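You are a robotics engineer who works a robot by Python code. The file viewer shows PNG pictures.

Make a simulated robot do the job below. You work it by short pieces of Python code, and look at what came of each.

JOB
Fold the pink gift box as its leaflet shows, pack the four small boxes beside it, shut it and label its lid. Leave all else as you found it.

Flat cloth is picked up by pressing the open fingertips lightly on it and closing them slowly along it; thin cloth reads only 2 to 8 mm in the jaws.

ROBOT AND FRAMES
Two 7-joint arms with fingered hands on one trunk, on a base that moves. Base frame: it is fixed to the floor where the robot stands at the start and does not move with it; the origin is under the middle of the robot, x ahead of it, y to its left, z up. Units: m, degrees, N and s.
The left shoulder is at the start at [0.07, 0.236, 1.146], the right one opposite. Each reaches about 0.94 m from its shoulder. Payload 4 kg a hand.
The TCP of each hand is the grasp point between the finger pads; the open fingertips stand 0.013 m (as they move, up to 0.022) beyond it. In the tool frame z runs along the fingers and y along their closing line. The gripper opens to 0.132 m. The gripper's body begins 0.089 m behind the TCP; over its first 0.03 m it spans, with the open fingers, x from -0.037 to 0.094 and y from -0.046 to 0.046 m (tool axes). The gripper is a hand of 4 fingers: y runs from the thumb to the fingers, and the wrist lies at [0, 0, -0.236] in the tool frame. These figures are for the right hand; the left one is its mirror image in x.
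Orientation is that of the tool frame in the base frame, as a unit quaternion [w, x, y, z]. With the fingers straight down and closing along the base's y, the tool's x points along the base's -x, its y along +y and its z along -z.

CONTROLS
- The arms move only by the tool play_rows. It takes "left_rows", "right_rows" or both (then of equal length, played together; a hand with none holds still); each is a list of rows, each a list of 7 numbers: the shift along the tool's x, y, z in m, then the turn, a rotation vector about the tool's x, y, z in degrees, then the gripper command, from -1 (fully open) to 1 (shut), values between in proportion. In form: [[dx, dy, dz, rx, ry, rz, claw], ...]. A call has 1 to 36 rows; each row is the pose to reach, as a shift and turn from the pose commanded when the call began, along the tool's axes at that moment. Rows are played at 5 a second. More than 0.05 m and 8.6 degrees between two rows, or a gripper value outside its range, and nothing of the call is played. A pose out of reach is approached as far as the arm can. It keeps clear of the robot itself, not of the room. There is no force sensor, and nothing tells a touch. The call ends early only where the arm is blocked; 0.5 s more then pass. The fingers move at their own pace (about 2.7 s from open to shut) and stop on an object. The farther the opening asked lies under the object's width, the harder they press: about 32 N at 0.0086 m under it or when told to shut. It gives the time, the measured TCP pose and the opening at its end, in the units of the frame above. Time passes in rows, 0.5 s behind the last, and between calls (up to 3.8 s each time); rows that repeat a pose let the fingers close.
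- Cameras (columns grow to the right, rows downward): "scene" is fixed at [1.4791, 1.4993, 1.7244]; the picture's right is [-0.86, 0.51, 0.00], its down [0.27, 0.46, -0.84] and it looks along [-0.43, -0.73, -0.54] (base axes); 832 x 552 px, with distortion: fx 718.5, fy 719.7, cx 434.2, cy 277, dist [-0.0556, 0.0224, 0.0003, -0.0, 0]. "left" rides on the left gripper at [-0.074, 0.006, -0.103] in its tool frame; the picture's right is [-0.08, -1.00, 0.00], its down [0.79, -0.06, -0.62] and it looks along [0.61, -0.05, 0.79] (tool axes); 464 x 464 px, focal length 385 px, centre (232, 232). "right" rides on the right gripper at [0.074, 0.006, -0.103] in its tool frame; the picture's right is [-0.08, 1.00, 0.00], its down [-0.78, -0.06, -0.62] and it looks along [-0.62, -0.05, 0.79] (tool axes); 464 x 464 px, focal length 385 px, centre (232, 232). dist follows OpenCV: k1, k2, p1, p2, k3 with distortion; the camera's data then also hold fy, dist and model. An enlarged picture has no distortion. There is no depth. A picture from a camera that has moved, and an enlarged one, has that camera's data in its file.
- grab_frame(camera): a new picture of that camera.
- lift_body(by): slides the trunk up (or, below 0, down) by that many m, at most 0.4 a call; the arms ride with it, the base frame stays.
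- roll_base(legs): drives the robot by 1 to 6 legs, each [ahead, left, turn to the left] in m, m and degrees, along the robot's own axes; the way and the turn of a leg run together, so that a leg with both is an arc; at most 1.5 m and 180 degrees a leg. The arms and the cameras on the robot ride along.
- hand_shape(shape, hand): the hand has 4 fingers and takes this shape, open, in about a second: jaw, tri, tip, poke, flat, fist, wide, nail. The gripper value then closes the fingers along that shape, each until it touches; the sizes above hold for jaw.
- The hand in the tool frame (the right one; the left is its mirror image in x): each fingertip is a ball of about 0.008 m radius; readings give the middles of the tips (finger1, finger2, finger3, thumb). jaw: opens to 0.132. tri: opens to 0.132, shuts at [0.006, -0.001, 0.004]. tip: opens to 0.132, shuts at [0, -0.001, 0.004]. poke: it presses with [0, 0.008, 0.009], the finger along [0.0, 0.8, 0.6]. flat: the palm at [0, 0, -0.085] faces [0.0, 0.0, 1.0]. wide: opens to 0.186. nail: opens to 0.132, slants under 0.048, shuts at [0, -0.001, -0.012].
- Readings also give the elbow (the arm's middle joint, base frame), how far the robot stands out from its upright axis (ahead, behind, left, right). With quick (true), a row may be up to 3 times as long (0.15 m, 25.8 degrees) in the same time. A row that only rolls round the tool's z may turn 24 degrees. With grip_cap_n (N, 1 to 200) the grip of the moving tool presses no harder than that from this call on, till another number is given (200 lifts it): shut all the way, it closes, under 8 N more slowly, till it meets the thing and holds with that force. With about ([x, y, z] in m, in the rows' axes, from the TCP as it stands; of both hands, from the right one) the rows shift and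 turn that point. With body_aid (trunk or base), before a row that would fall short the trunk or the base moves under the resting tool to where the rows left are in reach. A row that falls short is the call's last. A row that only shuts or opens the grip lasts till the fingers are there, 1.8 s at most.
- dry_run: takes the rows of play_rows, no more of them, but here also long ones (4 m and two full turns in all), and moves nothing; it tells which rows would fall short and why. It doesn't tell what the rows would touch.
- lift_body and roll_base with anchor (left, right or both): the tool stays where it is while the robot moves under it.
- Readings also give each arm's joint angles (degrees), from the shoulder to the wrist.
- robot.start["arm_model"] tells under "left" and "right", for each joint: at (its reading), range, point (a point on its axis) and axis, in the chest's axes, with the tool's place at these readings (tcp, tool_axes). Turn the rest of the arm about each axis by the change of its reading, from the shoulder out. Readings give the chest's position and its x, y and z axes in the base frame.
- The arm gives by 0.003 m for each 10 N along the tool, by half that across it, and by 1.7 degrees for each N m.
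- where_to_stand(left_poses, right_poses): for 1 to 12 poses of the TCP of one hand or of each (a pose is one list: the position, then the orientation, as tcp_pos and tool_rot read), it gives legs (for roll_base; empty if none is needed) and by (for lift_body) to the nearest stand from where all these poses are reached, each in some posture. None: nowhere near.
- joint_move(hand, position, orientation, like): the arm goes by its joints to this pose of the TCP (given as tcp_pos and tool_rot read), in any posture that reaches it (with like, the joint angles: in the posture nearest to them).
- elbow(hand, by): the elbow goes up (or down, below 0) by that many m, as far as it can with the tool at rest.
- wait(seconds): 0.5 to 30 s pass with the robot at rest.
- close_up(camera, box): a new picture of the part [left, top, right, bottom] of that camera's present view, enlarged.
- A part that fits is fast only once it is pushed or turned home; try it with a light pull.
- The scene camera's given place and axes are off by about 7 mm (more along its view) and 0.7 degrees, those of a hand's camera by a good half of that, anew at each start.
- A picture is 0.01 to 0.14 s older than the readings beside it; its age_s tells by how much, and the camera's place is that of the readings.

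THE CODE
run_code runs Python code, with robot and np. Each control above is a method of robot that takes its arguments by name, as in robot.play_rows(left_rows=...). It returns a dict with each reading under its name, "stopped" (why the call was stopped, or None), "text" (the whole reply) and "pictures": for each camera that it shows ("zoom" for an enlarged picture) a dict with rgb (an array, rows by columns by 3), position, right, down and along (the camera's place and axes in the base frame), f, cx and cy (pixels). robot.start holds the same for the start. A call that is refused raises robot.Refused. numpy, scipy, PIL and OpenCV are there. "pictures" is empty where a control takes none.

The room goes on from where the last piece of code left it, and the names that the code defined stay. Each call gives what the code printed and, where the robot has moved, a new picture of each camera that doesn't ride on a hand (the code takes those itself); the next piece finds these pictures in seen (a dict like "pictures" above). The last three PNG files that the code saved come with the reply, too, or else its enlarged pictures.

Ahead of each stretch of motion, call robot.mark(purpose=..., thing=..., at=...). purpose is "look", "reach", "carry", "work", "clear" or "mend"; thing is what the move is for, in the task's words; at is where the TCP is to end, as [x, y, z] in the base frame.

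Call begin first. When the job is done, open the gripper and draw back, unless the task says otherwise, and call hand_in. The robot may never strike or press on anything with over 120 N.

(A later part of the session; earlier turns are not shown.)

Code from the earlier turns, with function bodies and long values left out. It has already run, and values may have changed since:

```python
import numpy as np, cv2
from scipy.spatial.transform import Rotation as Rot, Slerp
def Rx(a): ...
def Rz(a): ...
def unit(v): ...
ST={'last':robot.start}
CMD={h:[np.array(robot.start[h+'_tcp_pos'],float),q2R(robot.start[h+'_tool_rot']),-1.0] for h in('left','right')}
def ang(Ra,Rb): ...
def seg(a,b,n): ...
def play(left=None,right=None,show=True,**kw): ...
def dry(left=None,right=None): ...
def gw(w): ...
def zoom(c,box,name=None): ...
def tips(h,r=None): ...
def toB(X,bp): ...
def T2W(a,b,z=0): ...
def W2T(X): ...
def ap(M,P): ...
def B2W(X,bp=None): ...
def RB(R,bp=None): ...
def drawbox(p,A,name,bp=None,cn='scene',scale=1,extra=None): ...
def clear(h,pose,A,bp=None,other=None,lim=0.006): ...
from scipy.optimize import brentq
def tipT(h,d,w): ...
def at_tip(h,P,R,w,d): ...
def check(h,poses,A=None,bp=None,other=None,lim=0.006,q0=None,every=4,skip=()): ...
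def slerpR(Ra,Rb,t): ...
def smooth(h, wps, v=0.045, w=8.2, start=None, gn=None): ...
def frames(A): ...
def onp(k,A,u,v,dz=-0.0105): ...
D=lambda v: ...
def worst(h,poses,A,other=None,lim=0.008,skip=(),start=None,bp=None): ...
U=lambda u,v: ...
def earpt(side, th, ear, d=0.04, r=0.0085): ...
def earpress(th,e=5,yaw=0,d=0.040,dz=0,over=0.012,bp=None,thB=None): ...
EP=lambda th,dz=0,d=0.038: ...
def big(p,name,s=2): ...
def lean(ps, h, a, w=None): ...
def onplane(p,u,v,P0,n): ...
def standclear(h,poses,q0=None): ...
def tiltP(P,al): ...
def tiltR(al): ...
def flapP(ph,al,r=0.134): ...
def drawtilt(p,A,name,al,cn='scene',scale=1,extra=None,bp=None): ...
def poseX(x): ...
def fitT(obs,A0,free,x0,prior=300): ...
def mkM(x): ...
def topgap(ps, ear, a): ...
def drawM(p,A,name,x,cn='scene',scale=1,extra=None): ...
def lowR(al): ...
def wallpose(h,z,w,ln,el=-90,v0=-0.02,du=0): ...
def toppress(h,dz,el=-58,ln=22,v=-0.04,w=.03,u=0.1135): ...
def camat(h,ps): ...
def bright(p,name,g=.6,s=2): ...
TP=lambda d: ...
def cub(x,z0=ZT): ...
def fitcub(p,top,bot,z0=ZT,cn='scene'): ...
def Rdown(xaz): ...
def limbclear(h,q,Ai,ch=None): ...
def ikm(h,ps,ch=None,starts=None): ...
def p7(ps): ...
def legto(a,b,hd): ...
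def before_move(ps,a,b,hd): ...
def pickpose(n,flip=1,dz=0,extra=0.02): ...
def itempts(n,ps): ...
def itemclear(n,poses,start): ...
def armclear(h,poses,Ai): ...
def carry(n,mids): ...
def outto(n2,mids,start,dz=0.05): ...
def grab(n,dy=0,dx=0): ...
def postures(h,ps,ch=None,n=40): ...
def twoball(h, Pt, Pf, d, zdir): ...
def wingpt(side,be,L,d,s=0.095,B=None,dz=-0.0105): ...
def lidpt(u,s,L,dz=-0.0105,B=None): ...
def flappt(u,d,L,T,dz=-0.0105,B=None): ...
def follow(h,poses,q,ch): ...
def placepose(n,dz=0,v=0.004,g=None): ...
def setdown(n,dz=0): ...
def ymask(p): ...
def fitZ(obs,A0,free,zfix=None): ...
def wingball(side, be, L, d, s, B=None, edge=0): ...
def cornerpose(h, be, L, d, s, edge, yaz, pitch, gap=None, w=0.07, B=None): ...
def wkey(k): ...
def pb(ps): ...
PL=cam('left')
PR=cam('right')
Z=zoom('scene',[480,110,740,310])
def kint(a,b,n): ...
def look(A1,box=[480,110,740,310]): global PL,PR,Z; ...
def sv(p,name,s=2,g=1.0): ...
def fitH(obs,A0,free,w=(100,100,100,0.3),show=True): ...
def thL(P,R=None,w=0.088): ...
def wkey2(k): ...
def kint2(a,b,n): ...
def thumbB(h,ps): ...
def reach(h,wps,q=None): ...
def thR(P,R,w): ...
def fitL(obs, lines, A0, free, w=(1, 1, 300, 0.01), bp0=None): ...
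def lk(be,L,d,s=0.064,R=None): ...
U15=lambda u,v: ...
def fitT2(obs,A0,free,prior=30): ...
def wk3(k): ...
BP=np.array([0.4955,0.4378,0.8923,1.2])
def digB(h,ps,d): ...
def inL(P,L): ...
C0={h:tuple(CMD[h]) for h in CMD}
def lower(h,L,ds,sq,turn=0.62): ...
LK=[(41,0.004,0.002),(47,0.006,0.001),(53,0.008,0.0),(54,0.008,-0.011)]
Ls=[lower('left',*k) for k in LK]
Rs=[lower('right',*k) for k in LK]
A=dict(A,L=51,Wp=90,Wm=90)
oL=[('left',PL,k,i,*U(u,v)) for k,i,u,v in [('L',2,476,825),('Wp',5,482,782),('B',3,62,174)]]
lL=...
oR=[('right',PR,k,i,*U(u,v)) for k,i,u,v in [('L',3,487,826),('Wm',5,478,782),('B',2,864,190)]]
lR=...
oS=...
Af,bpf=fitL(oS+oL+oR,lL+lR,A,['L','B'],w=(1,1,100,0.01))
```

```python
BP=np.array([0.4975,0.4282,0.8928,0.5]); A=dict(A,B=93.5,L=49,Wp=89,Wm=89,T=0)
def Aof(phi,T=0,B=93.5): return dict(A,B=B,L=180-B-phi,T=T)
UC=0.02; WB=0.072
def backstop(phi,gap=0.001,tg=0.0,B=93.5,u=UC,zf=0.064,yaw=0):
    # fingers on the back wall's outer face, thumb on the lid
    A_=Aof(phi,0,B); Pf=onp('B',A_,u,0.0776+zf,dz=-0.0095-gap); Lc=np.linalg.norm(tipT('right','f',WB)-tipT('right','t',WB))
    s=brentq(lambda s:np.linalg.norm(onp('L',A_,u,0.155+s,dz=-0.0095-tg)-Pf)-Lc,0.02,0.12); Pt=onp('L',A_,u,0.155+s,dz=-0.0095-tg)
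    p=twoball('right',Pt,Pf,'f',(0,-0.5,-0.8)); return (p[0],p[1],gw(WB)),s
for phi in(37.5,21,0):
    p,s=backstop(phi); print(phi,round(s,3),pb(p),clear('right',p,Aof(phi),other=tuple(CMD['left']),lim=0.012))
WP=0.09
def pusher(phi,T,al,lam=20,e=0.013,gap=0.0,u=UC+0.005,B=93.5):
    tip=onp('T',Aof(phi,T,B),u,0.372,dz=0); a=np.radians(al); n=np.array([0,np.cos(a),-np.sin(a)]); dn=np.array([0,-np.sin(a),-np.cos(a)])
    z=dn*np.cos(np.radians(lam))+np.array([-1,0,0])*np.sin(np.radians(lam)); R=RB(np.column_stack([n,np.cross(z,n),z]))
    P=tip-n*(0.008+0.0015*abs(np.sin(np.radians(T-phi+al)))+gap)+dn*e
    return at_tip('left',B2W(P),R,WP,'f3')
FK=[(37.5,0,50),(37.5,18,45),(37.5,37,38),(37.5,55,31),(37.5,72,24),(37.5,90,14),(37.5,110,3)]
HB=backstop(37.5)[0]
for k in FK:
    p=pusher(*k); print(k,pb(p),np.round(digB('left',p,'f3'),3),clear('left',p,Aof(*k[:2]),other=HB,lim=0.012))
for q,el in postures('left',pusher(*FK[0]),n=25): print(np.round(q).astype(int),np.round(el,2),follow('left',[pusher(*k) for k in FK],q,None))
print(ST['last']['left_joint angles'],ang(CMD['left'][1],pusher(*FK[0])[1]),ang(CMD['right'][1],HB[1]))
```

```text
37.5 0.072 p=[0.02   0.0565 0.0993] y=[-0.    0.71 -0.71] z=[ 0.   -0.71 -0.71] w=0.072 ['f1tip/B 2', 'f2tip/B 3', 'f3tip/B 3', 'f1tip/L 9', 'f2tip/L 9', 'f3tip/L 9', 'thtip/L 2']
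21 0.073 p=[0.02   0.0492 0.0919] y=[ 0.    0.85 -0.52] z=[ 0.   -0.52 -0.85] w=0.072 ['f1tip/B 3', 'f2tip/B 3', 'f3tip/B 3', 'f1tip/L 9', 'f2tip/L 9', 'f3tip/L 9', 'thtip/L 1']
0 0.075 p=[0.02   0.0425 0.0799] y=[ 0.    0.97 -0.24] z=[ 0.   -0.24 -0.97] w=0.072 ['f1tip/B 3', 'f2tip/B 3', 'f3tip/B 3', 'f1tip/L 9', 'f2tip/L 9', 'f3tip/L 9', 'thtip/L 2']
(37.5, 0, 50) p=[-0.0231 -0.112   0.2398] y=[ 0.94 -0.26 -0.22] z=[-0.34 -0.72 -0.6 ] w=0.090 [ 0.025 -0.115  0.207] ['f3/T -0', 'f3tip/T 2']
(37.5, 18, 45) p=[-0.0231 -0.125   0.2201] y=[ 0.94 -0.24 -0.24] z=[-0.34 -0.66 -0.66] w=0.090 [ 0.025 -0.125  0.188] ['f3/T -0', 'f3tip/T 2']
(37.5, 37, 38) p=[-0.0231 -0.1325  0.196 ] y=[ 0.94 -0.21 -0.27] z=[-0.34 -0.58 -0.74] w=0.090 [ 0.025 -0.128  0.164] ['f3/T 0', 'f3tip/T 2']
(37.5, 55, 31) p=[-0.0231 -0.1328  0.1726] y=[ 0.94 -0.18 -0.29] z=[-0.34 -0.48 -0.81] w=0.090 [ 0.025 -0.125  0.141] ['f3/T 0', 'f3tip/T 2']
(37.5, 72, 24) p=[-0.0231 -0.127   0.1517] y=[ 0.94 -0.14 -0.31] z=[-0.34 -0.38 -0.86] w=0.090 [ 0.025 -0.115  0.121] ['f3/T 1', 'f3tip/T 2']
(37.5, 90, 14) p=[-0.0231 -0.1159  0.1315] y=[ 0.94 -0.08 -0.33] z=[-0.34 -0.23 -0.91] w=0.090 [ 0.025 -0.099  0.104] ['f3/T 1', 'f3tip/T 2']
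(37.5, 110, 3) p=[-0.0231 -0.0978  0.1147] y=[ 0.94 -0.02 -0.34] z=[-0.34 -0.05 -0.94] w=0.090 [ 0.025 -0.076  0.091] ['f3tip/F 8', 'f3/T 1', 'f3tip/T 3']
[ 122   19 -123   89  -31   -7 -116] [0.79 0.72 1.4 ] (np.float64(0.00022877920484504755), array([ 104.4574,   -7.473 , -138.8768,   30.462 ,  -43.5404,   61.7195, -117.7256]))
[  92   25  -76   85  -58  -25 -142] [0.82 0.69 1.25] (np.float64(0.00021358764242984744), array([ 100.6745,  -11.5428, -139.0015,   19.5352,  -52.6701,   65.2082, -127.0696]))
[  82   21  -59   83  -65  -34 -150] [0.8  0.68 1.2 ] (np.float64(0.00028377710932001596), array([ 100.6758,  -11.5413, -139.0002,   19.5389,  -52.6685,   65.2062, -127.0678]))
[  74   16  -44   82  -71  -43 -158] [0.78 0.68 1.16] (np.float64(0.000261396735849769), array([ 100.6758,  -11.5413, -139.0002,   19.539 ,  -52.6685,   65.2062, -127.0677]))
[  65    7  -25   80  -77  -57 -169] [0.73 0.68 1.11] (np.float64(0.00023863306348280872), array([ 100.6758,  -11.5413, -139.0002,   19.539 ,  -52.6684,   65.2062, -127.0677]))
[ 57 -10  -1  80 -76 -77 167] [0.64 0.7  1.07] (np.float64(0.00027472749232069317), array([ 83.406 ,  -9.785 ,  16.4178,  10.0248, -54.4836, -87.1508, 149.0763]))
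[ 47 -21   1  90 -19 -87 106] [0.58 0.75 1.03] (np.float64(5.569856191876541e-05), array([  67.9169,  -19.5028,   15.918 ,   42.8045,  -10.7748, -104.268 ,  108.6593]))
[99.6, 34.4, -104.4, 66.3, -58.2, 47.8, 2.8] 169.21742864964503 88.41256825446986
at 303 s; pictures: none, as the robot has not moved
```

```python
cr=tuple(CMD['right']); cl=tuple(CMD['left'])
HB0=backstop(37.5,gap=0.010,tg=0.008)[0]; HB=backstop(37.0,gap=0.001,tg=0.0)[0]
Rs=smooth('right',[(cr[0]+D((-0.004,0.018,0.022)),slerpR(cr[1],HB[1],0.10),gw(0.068)),(B2W((-0.070,0.052,0.150)),slerpR(cr[1],HB[1],0.45),gw(0.072)),(B2W((-0.005,0.078,0.128)),slerpR(cr[1],HB[1],0.88),gw(WB)),HB0],w=8.4)
print(len(Rs),worst('right',Rs,A,other=cl,lim=0.015)); q=check('right',Rs+[HB,backstop(21)[0],backstop(0)[0]],[A]*(len(Rs)+1)+[Aof(21),Aof(0)],other=cl,skip=('thtip','f1tip','f2tip','f3tip'),every=3)
P0=pusher(37.5,0,50,gap=0.012)
def rollto(R0,R1,t,sgn):
    # swing of the tool's z plus a roll about it, the way round that sgn says
    ax=np.cross(R0[:,2],R1[:,2]); sw=Rot.from_rotvec(unit(ax)*np.arccos(np.clip(R0[:,2]@R1[:,2],-1,1))); Rr=(sw.as_matrix()@R0).T@R1; a=np.degrees(np.arctan2(Rr[1,0],Rr[0,0]))
    if a*sgn<0: a+=360*sgn
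    return Rot.from_rotvec(sw.as_rotvec()*t).as_matrix()@R0@Rz(a*t),a
for sgn in(1,-1):
    print('roll',sgn,rollto(cl[1],P0[1],1,sgn)[1])
    W=[(cl[0]+D((0.022,0.004,0.022)),rollto(cl[1],P0[1],0.05,sgn)[0],gw(0.058)),(B2W((0.150,-0.015,0.200)),rollto(cl[1],P0[1],0.25,sgn)[0],gw(0.066)),(B2W((0.115,-0.060,0.262)),rollto(cl[1],P0[1],0.55,sgn)[0],gw(0.078)),(B2W((0.030,-0.108,0.268)),rollto(cl[1],P0[1],0.85,sgn)[0],gw(WP)),P0]
    Ls=smooth('left',W,w=8.4); print(len(Ls),worst('left',Ls,A,other=HB,lim=0.015)); print(reach('left',Ls+[pusher(*k) for k in FK]))
    r=dry(Ls+[pusher(*k) for k in FK])
    if sgn==1: LsP=Ls
    else: LsM=Ls
```

```text
11 {'f2tip/L': (13.0, -0.8), 'f3tip/L': (10.0, -0.8), 'thtip/Wm': (-2.0, 2.2), 'thtip/Om': (14.0, -0.8), 'thtip/Sm': (14.0, -0.8), 'thtip/L': (-2.0, 2.2), 'f1tip/B': (12.0, 10.0), 'f2tip/B': (12.0, 10.0), 'f3tip/B': (12.0, 10.0)}
r 0 [ 98  37 -93  79 -63  31   9]  []
r 3 [105  34 -95  98 -66  12  11]  []
r 6 [110  23 -99 108 -72  -6  15]  []
r 9 [ 112    5 -107  109  -78  -23   21]  []
r 12 [ 109    2 -108   95  -74  -14    5]  []
r 13 [ 106    0 -106   77  -75    6  -11]  []
roll 1 168.1049554846885
21 {'f1tip/L': (11.0, -0.8), 'f2tip/L': (9.0, -0.8), 'f3tip/L': (6.0, -0.8), 'f1tip/Wp': (14.0, -0.8), 'thtip/Wp': (8.0, -0.8), 'f3tip/T': (6.0, 17.5), 'f3/T': (11.0, 19.2)}
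(np.float64(0.0002889653500341478), array([ 106.2012,   -6.0738, -140.8781,   35.002 ,  -36.9699,   61.1473, -111.5829]))
every row is in reach
left fingertips at the last pose, as now bent (base frame): [[0.508, 0.308, 0.992], [0.508, 0.331, 0.991], [0.508, 0.354, 0.99], [0.441, 0.332, 1.018]]
roll -1 -191.8950445153115
24 {'f1tip/L': (12.0, -0.8), 'f2tip/L': (8.0, -0.8), 'f3tip/L': (4.0, -0.8), 'thtip/Wp': (8.0, -0.8), 'f3/T': (11.0, 23.0), 'f3tip/T': (13.0, 23.0)}
(np.float64(0.010902558434669187), array([ 84.8267,  -9.2781,  14.9194,   7.2903, -54.2254, -85.0159, 148.9707]))
left hand would fall short: row 22, 23 (row 22: joint 5, 7 at its end (1 is at the shoulder); short by 0.011 m and 7.0 degrees; another posture of the arm reaches the last pose; with body_aid the robot looks for a place from which the rows are in reach)
left fingertips at the last pose, as now bent (base frame): [[0.508, 0.308, 0.992], [0.508, 0.331, 0.991], [0.508, 0.354, 0.99], [0.441, 0.332, 1.018]]
at 303 s; pictures: scene
```

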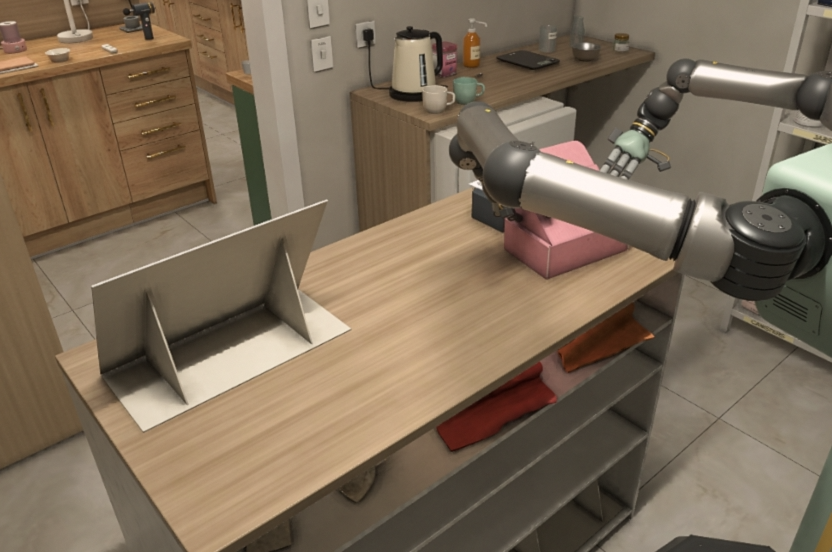

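```python
Rs=smooth('right',[thR((-0.131,-0.008,0.128),slerpR(cr[1],HB[1],0.15),0.068),thR((-0.112,0.022,0.153),slerpR(cr[1],HB[1],0.45),0.072),thR((-0.035,0.034,0.146),slerpR(cr[1],HB[1],0.85),WB),HB0],w=8.4)
print(len(Rs),worst('right',Rs,A,other=cl,lim=0.014)); dry(right=Rs+[HB])
robot.mark(purpose='reach',thing='back wall and lid of the pink gift box',at=[float(x) for x in HB[0]])
r=play(right=Rs); look(A)
```

```text
11 {'f2tip/L': (14.0, -0.8), 'f3tip/L': (11.0, -0.8), 'thtip/Wm': (9.0, -0.8), 'thtip/L': (9.0, 10.0), 'f2tip/B': (12.0, 10.0), 'f3tip/B': (12.0, 10.0), 'f1tip/B': (12.0, 10.0)}
every row is in reach
right fingertips at the last pose, as now bent (base frame): [[0.495, 0.51, 0.958], [0.518, 0.511, 0.959], [0.541, 0.511, 0.959], [0.518, 0.453, 1.018]]
t=306.3 stopped=None
 left p=[0.6005 0.4218 1.0132] err=[ 1.4 -1.5  0.9] 0.3deg w=0.0544 j=[99.6, 34.2, -104.5, 66.1, -58.3, 47.8, 2.7] el=[0.8702, 0.7174, 1.2738]
 right p=[0.5183 0.4945 0.9925] err=[ 1.4 -0.2 -0.8] 0.3deg w=0.0707 j=[118.1, -6.2, -118.5, 107.4, -71.7, -24.8, 25.8] el=[0.2957, 0.6836, 1.3789]
L [array([0.0906, 0.0339, 0.1267]), array([0.0791, 0.0157, 0.1361]), array([ 0.0699, -0.0038,  0.1454]), array([ 0.1205, -0.0308,  0.0983])]
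R [array([-0.0018,  0.0912,  0.0639]), array([0.0216, 0.0923, 0.0639]), array([0.044 , 0.0919, 0.0644]), array([0.021 , 0.0325, 0.1298])]
at 306 s; pictures: scene, l.png, r.png, z.png
```

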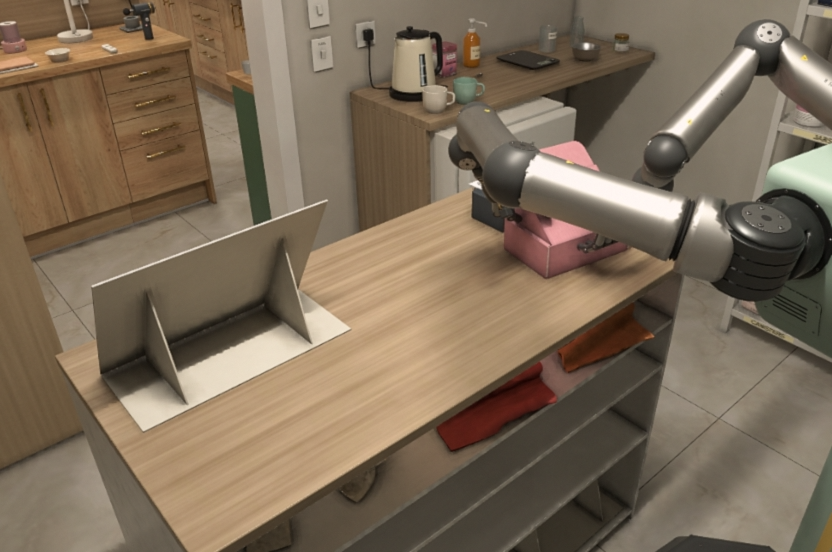

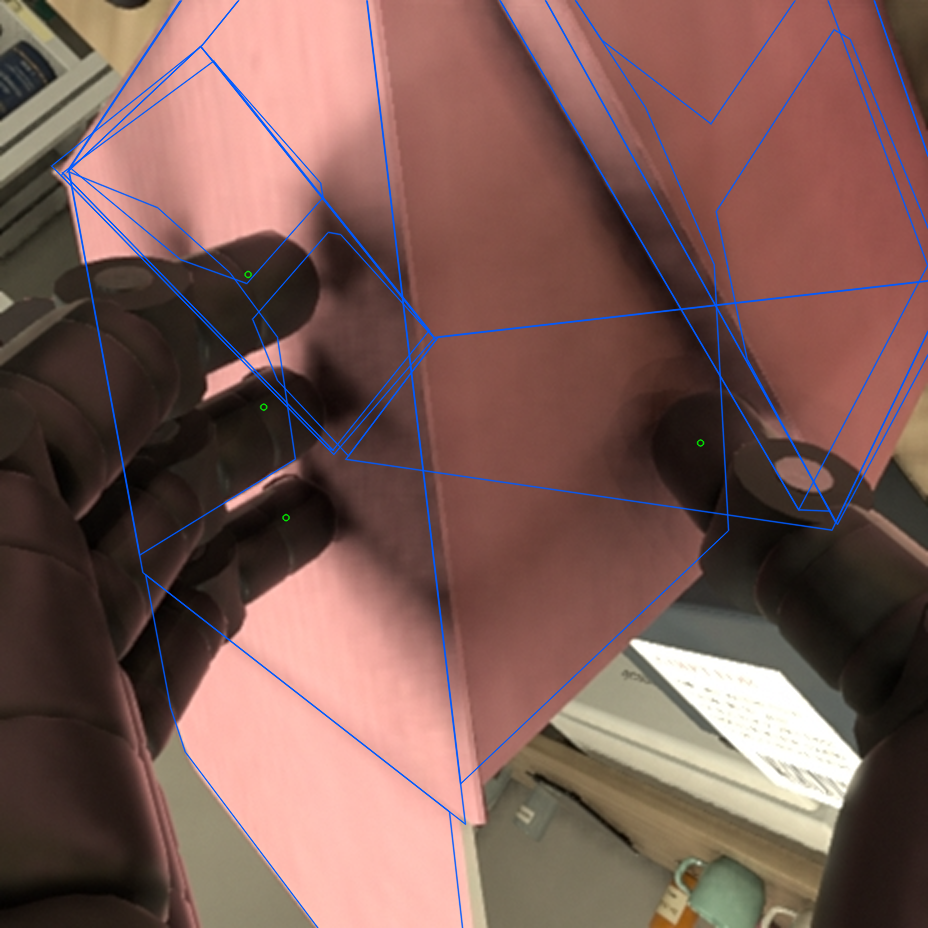

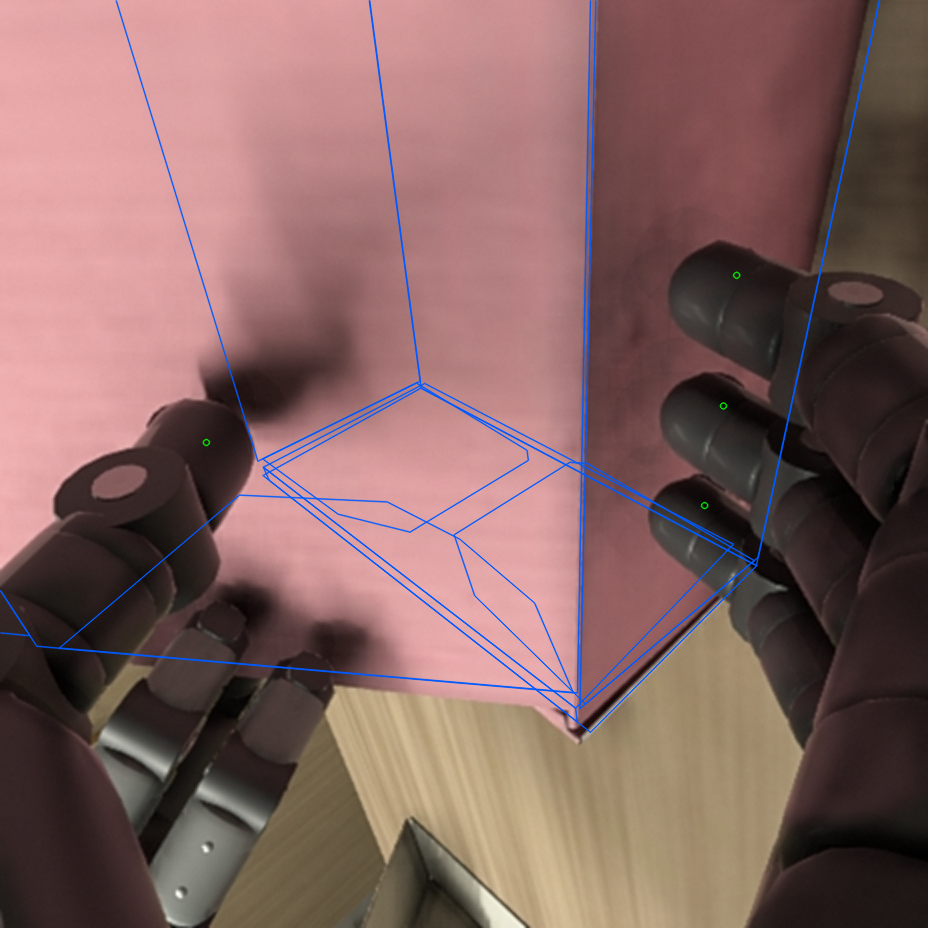

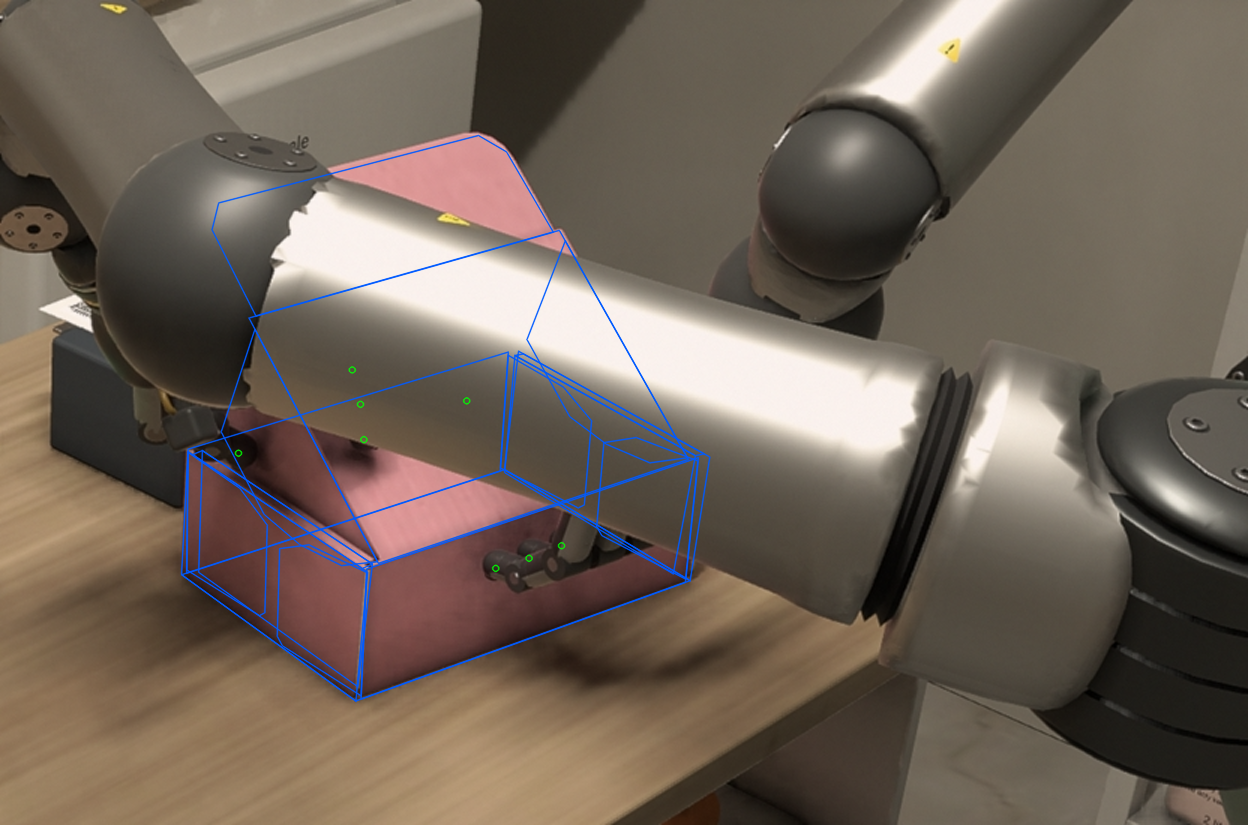

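```python
sgn=1
W=[(cl[0]+D((0.022,0.006,0.024)),rollto(cl[1],P0[1],0.05,sgn)[0],gw(0.058)),(B2W((0.150,-0.015,0.200)),rollto(cl[1],P0[1],0.25,sgn)[0],gw(0.066)),(B2W((0.112,-0.066,0.266)),rollto(cl[1],P0[1],0.55,sgn)[0],gw(0.078)),(B2W((0.026,-0.120,0.274)),rollto(cl[1],P0[1],0.85,sgn)[0],gw(WP)),P0]
Ls=[cl]+smooth('left',W,w=8.4); print(len(Ls),worst('left',Ls,A,other=HB,lim=0.015))
Rs=seg(tuple(CMD['right']),HB,2)
check('left',Ls,A,other=HB,every=5,skip=('f3tip','f2tip')); dry(Ls,Rs)
robot.mark(purpose='reach',thing="the lid's front flap",at=[float(x) for x in P0[0]])
r=play(Ls,Rs); look(A,[440,110,700,310])
```

```text
22 {'f1tip/L': (7.0, -0.8), 'f2tip/L': (4.0, -0.8), 'f3tip/L': (0.0, -0.8), 'f1tip/Wp': (15.0, -0.8), 'thtip/Wp': (2.0, -0.8), 'thtip/Op': (11.0, -0.8), 'thtip/Sp': (11.0, -0.8), 'thtip/Ip': (11.0, -0.8), 'f3tip/T': (12.0, 17.0), 'f3/T': (11.0, 21.0)}
l 0 [  99   34 -105   65  -58   48    2]  ['thtip/Wp 2']
l 5 [ 112   44 -110   78  -52   42  -27]  []
l 10 [ 121   40 -115   82  -44   32  -55]  []
l 15 [ 124   30 -121   82  -34   20  -82]  []
l 20 [ 127   18 -129   86  -26    1 -107]  []
l 21 [ 127   15 -131   87  -25   -3 -111]  []
every row is in reach
left fingertips at the last pose, as now bent (base frame): [[0.508, 0.282, 1.149], [0.508, 0.297, 1.131], [0.506, 0.313, 1.114], [0.44, 0.317, 1.149]]
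right fingertips at the last pose, as now bent (base frame): [[0.495, 0.511, 0.957], [0.518, 0.513, 0.957], [0.541, 0.512, 0.958], [0.518, 0.45, 1.02]]
t=311.2 stopped=None
 left p=[0.476  0.3093 1.1405] err=[ 0.5  1.  -1.3] 0.2deg w=0.0887 j=[124.3, 17.5, -125.0, 87.9, -29.5, -5.5, -114.6] el=[0.7805, 0.725, 1.408]
 right p=[0.5188 0.4852 0.9917] err=[ 1.8  0.6 -0.2] 0.5deg w=0.0715 j=[117.7, -4.8, -118.3, 105.3, -69.8, -23.4, 22.0] el=[0.2866, 0.6833, 1.3803]
L [array([ 0.0255, -0.1512,  0.2494]), array([ 0.025 , -0.137 ,  0.2322]), array([ 0.026 , -0.1213,  0.215 ]), array([-0.0745, -0.1078,  0.2568])]
R [array([-0.0011,  0.0829,  0.0636]), array([0.0223, 0.084 , 0.0639]), array([0.0447, 0.0836, 0.0646]), array([0.0218, 0.0223, 0.1296])]
at 311 s; pictures: scene, l.png, r.png, z.png
```

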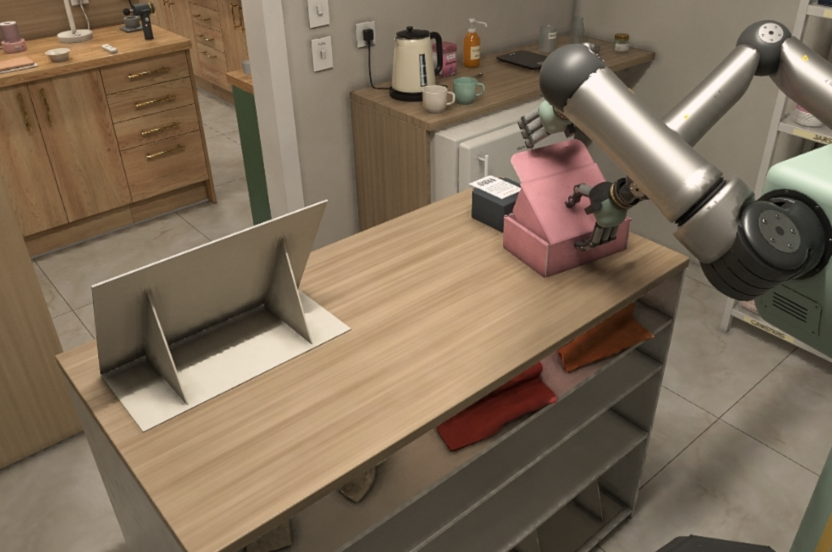

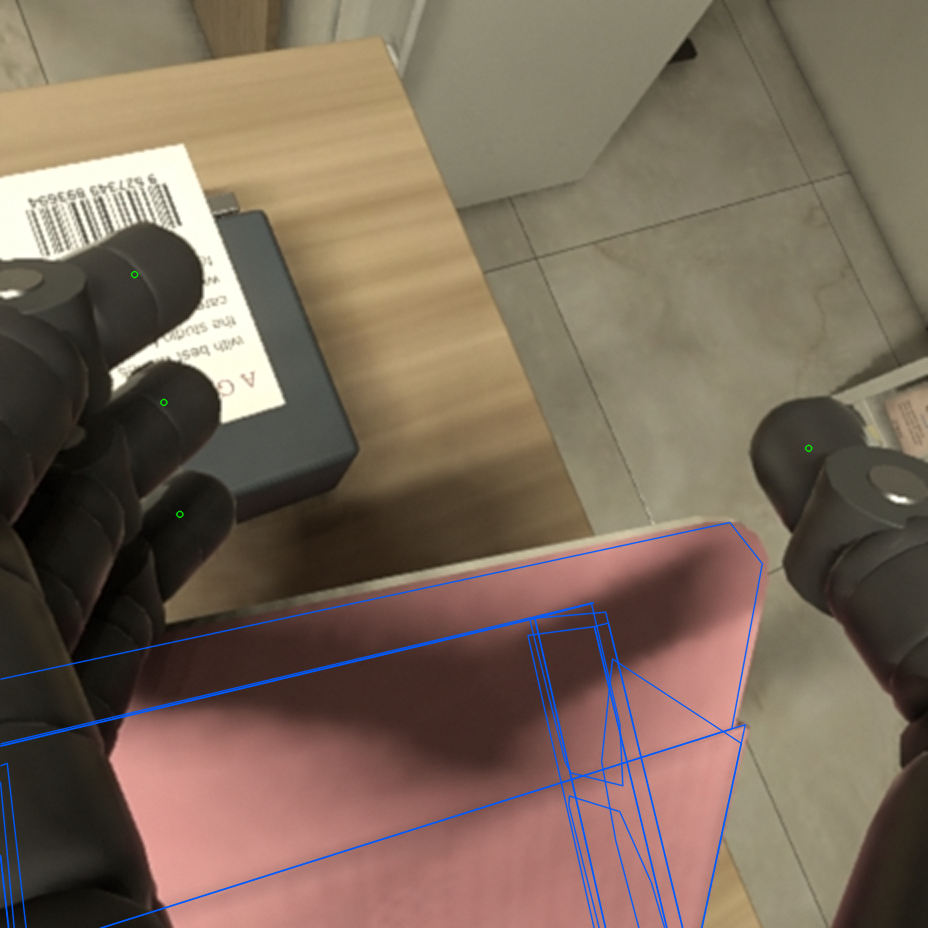

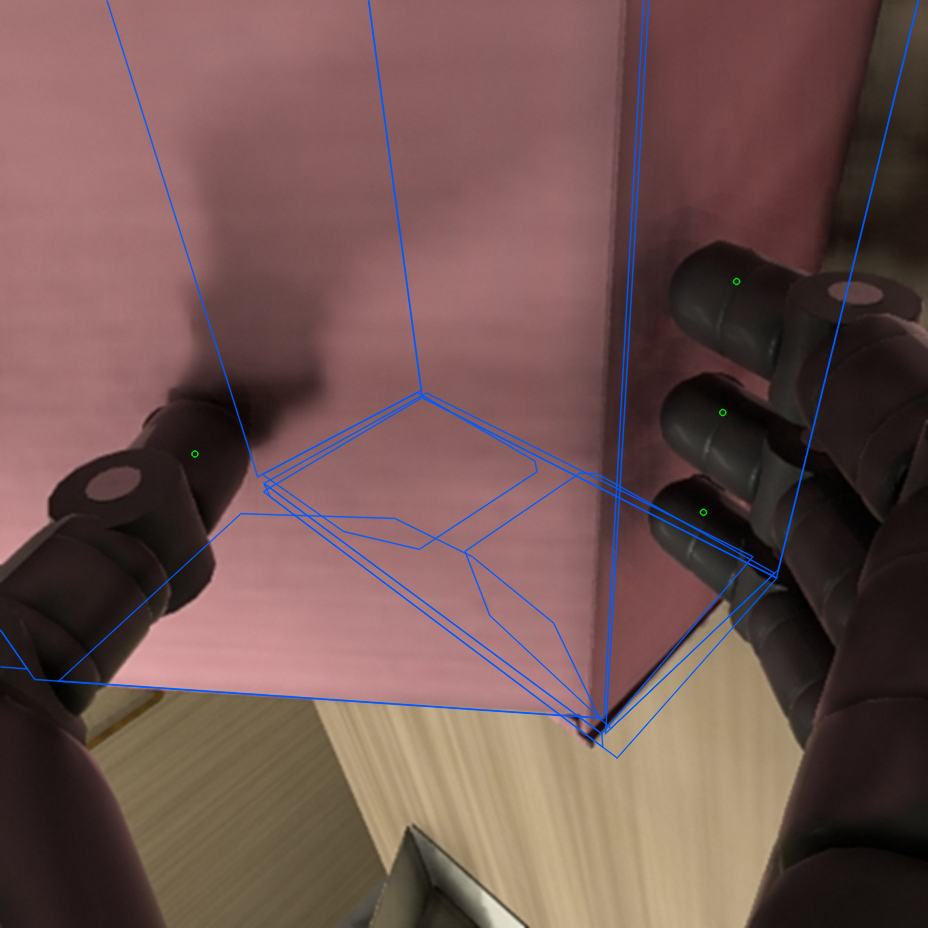

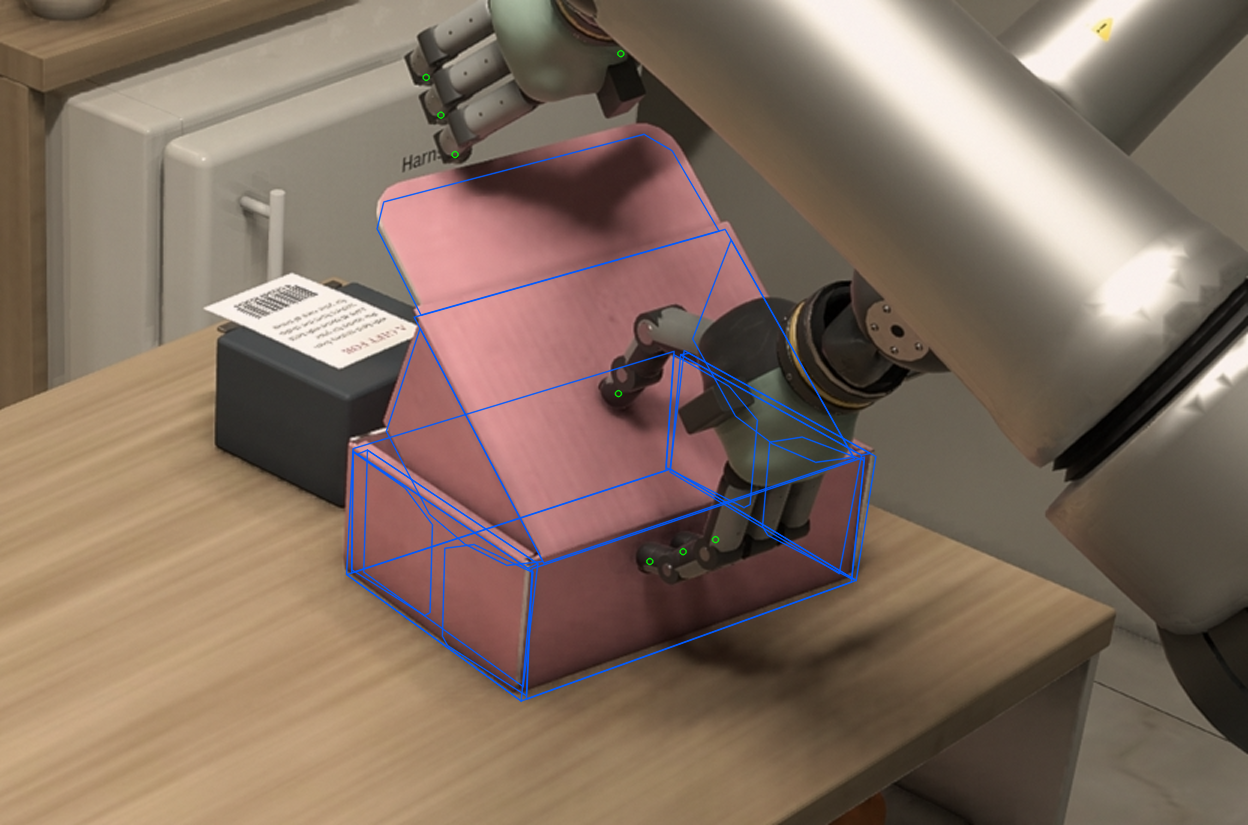

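```python
oS=[('scene',Z,k,i,*U15(u,v)) for k,i,u,v in [('L',3,727,223),('L',2,413,311),('Op',3,520,690),('Op',0,344,571),('Op',1,349,444),('Op',2,530,563),('Om',3,855,574),('Om',2,872,449)]]
lS=[('scene',Z,'T',3,4,*U15(410,180)),('scene',Z,'T',3,4,*U15(630,124))]
oL=[('left',PL,'L',3,*U(748,724))]; lL=[('left',PL,'T',3,4,*U(170,627)),('left',PL,'T',3,4,*U(690,521)),('left',PL,'L',3,0,*U(704,920))]
oR=[('right',PR,'B',2,*U(594,737))]; lR=[('right',PR,'B',2,3,*U(622,5)),('right',PR,'floor',2,3,*U(880,10)),('right',PR,'L',1,2,*U(160,690))]
Af,bpf=fitL(oS+oL+oR,lS+lL+lR,A,['L','B','T'],w=(1,1,300,0.01))
AS,bpS=fitL(oS,lS,A,['L','B','T'],w=(1,1,1000,0.01))
print(onp('T',A,0.025,0.372,dz=0),toB(B2W(onp('T',Af,0.025,0.372,dz=0),bpf),BP),toB(B2W(onp('T',AS,0.025,0.372,dz=0),bpS),BP))
print(np.round(inL(toB(tips('right')[3],bpf),Af['L']+Af['B']-93.5),4))
```

```text
{'L': 49.8, 'B': 92.3, 'T': -0.8} [0.4968 0.4242 0.8954 0.6115] d [-0.7 -4.   2.6] res [-1.8 -0.8  0.2 -0.9 -1.1  1.4 -0.5 -2.3  0.3 -0.4 -0.2  0.2 -1.7 -0.9 -0.2 -0.4  1.5 -2.  -0.8 -1.  -3.  -2.5 -2.2 -1.   0.9  1.1 -1.9  0.4]
{'L': 49.9, 'B': 92.2, 'T': -11.3} [0.4945 0.4226 0.8933 0.4683] d [-3.1 -5.6  0.5] res [-0.9  0.2  1.  -0.2 -0.7  1.7  0.4 -2.   1.2  0.1  0.1  0.6 -1.3 -0.3  0.2  0.4 -0.1  0.1]
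[ 0.025  -0.0994  0.2095] [ 0.0245 -0.1002  0.2141] [ 0.0219 -0.0931  0.221 ]
[ 0.0226  0.0672 -0.0106]
at 311 s; pictures: none, as the robot has not moved
```

```python
BP=np.array([0.4962,0.4238,0.894,0.55]); BB=92.3; A=Aof(38,-1,BB)
HB=backstop(38,gap=0.0,tg=0.001,B=BB)[0]
def alT(T): return float(np.interp(T,[0,18,37,55,72,90,110],[50,45,38,31,24,14,3]))
Ls=[pusher(38,0,50,gap=0.002,B=BB)]+[pusher(38,T,alT(T),gap=g,B=BB) for T,g in((5,-0.003),(14,-0.003),(25,-0.003),(37,-0.003))]
print([np.round(digB('left',p,'f3'),3) for p in [CMD['left']]+Ls]); dry(Ls,[HB])
robot.mark(purpose='work',thing="fold the lid's front flap in",at=[float(x) for x in pusher(38,110,3,B=BB)[0]])
r=play(Ls,[HB]); look(Aof(38,37,BB),[440,110,700,310])
```

```text
[array([ 0.026, -0.118,  0.215]), array([ 0.025, -0.113,  0.211]), array([ 0.025, -0.113,  0.202]), array([ 0.025, -0.118,  0.192]), array([ 0.025, -0.122,  0.179]), array([ 0.025, -0.124,  0.164])]
every row is in reach
left fingertips at the last pose, as now bent (base frame): [[0.523, 0.265, 1.086], [0.523, 0.283, 1.072], [0.523, 0.302, 1.058], [0.423, 0.306, 1.102]]
right fingertips at the last pose, as now bent (base frame): [[0.493, 0.507, 0.958], [0.516, 0.509, 0.958], [0.539, 0.508, 0.959], [0.517, 0.449, 1.025]]
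t=312.7 stopped=None
 left p=[0.4741 0.2916 1.0955] err=[-0.2 -4.2  5.6] 1.2deg w=0.0903 j=[119.1, 12.7, -125.3, 74.8, -32.4, 9.3, -116.0] el=[0.7508, 0.7031, 1.3813]
 right p=[0.5179 0.4838 0.9946] err=[2.3 1.9 0.7] 0.5deg w=0.0727 j=[117.8, -5.1, -118.6, 106.0, -70.3, -24.6, 23.1] el=[0.2882, 0.6825, 1.3773]
L [array([ 0.0244, -0.1647,  0.1975]), array([ 0.0243, -0.1474,  0.1834]), array([ 0.0261, -0.1294,  0.1697]), array([-0.0754, -0.1225,  0.2118])]
R [array([-0.0009,  0.0874,  0.0651]), array([0.0226, 0.0872, 0.0648]), array([0.0459, 0.0882, 0.0637]), array([0.0225, 0.0252, 0.1304])]
at 313 s; pictures: scene, l.png, r.png, z.png
```

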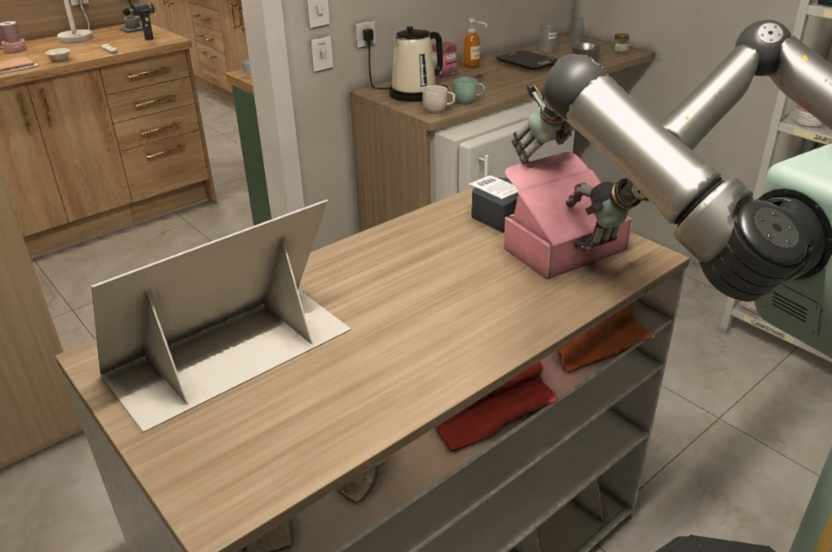

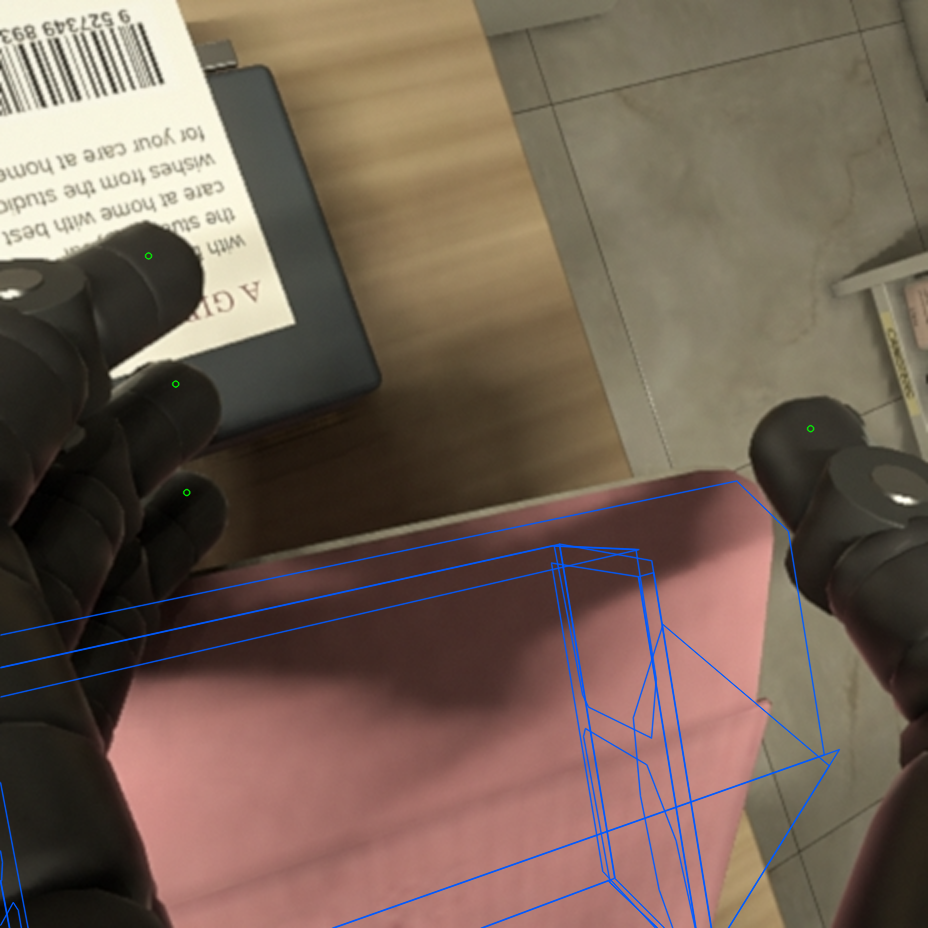

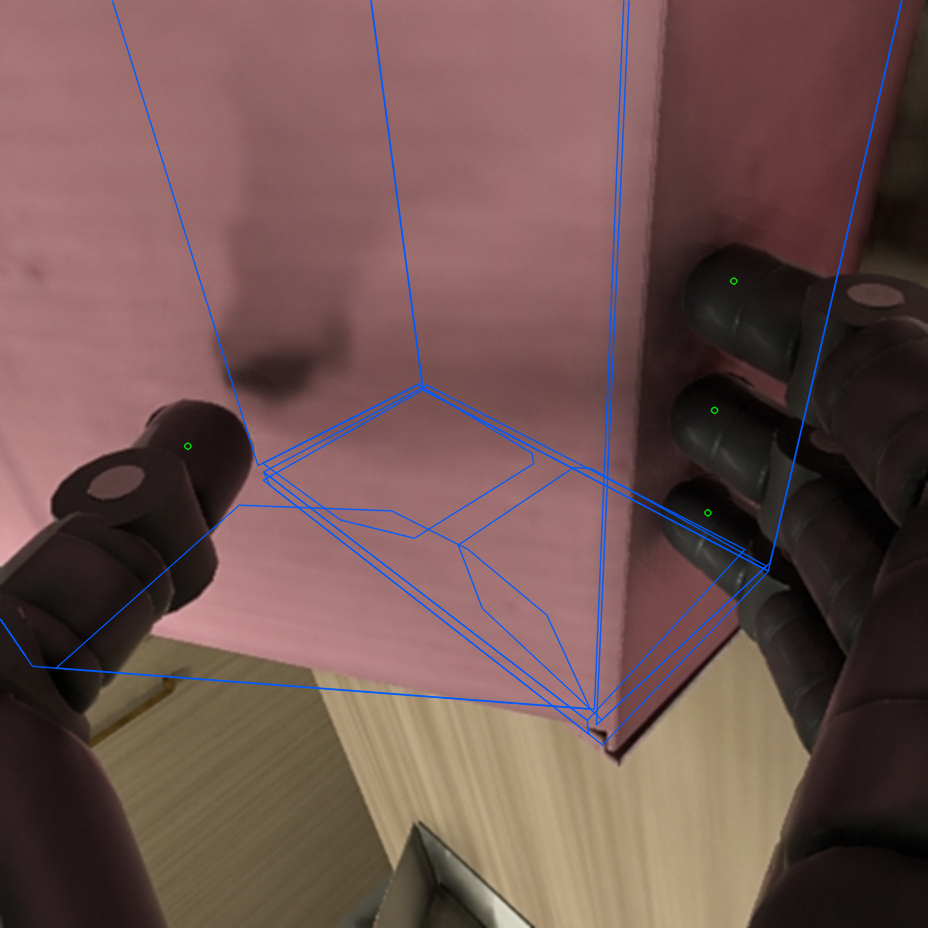

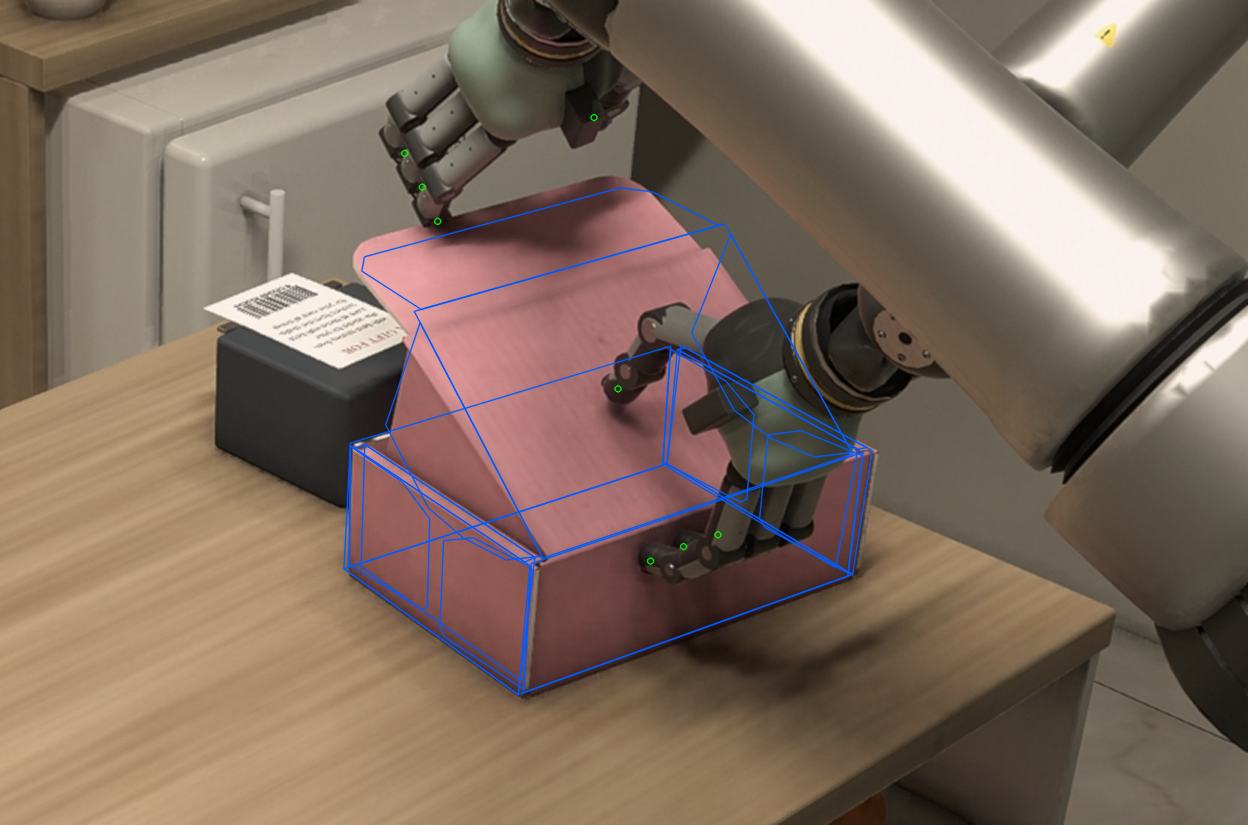

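```python
Z2=zoom('scene',[490,135,640,235]); sv(Z2,'z.png',2,0.9); sv(PL,'l.png',2,0.7)
oS=[('scene',Z,k,i,*U15(u,v)) for k,i,u,v in [('L',3,711,249),('L',2,402,338),('Op',3,524,692),('Op',0,346,571),('Op',1,351,441),('Op',2,535,565),('Om',3,858,572),('Om',2,877,449)]]
lS=[('scene',Z,'T',3,4,*U15(385,234)),('scene',Z,'T',3,4,*U15(600,177)),('scene',Z,'T',1,2,*U15(365,283)),('scene',Z,'T',0,5,*U15(665,203))]
oL=[('left',PL,'L',3,*U(769,701))]; lL=[('left',PL,'T',3,4,*U(200,572)),('left',PL,'T',3,4,*U(690,473)),('left',PL,'L',3,0,*U(718,920)),('left',PL,'T',0,5,*U(774,540))]
oR=[('right',PR,'B',2,*U(619,752))]; lR=[('right',PR,'B',2,3,*U(664,5)),('right',PR,'floor',2,3,*U(918,10)),('right',PR,'L',1,2,*U(160,636))]
Af,bpf=fitL(oS+oL+oR,lS+lL+lR,dict(A,L=58,T=10),['L','B','T'],w=(1,1,300,0.01))
print(toB(B2W(onp('T',Af,0.025,0.372,dz=0),bpf),BP),toB(tips('left')[2],BP))
```

```text
{'L': 61.0, 'B': 90.8, 'T': 6.0} [0.4976 0.4283 0.897  0.8541] d [1.4 4.5 3. ] res [-1.4  0.2 -0.4  0.2 -0.6  1.2  0.3 -1.5  1.   1.9 -0.1 -0.1 -0.9  0.5 -0.5 -0.3  1.8 -0.9 -2.   0.3 -2.3 -1.7 -0.9  2.6 -2.6 -1.6  0.4 -1.5  1.9
 -0.  -0.5]
[ 0.0271 -0.1132  0.1766] [ 0.0261 -0.1294  0.1697]
at 313 s; pictures: z.png, l.png
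```

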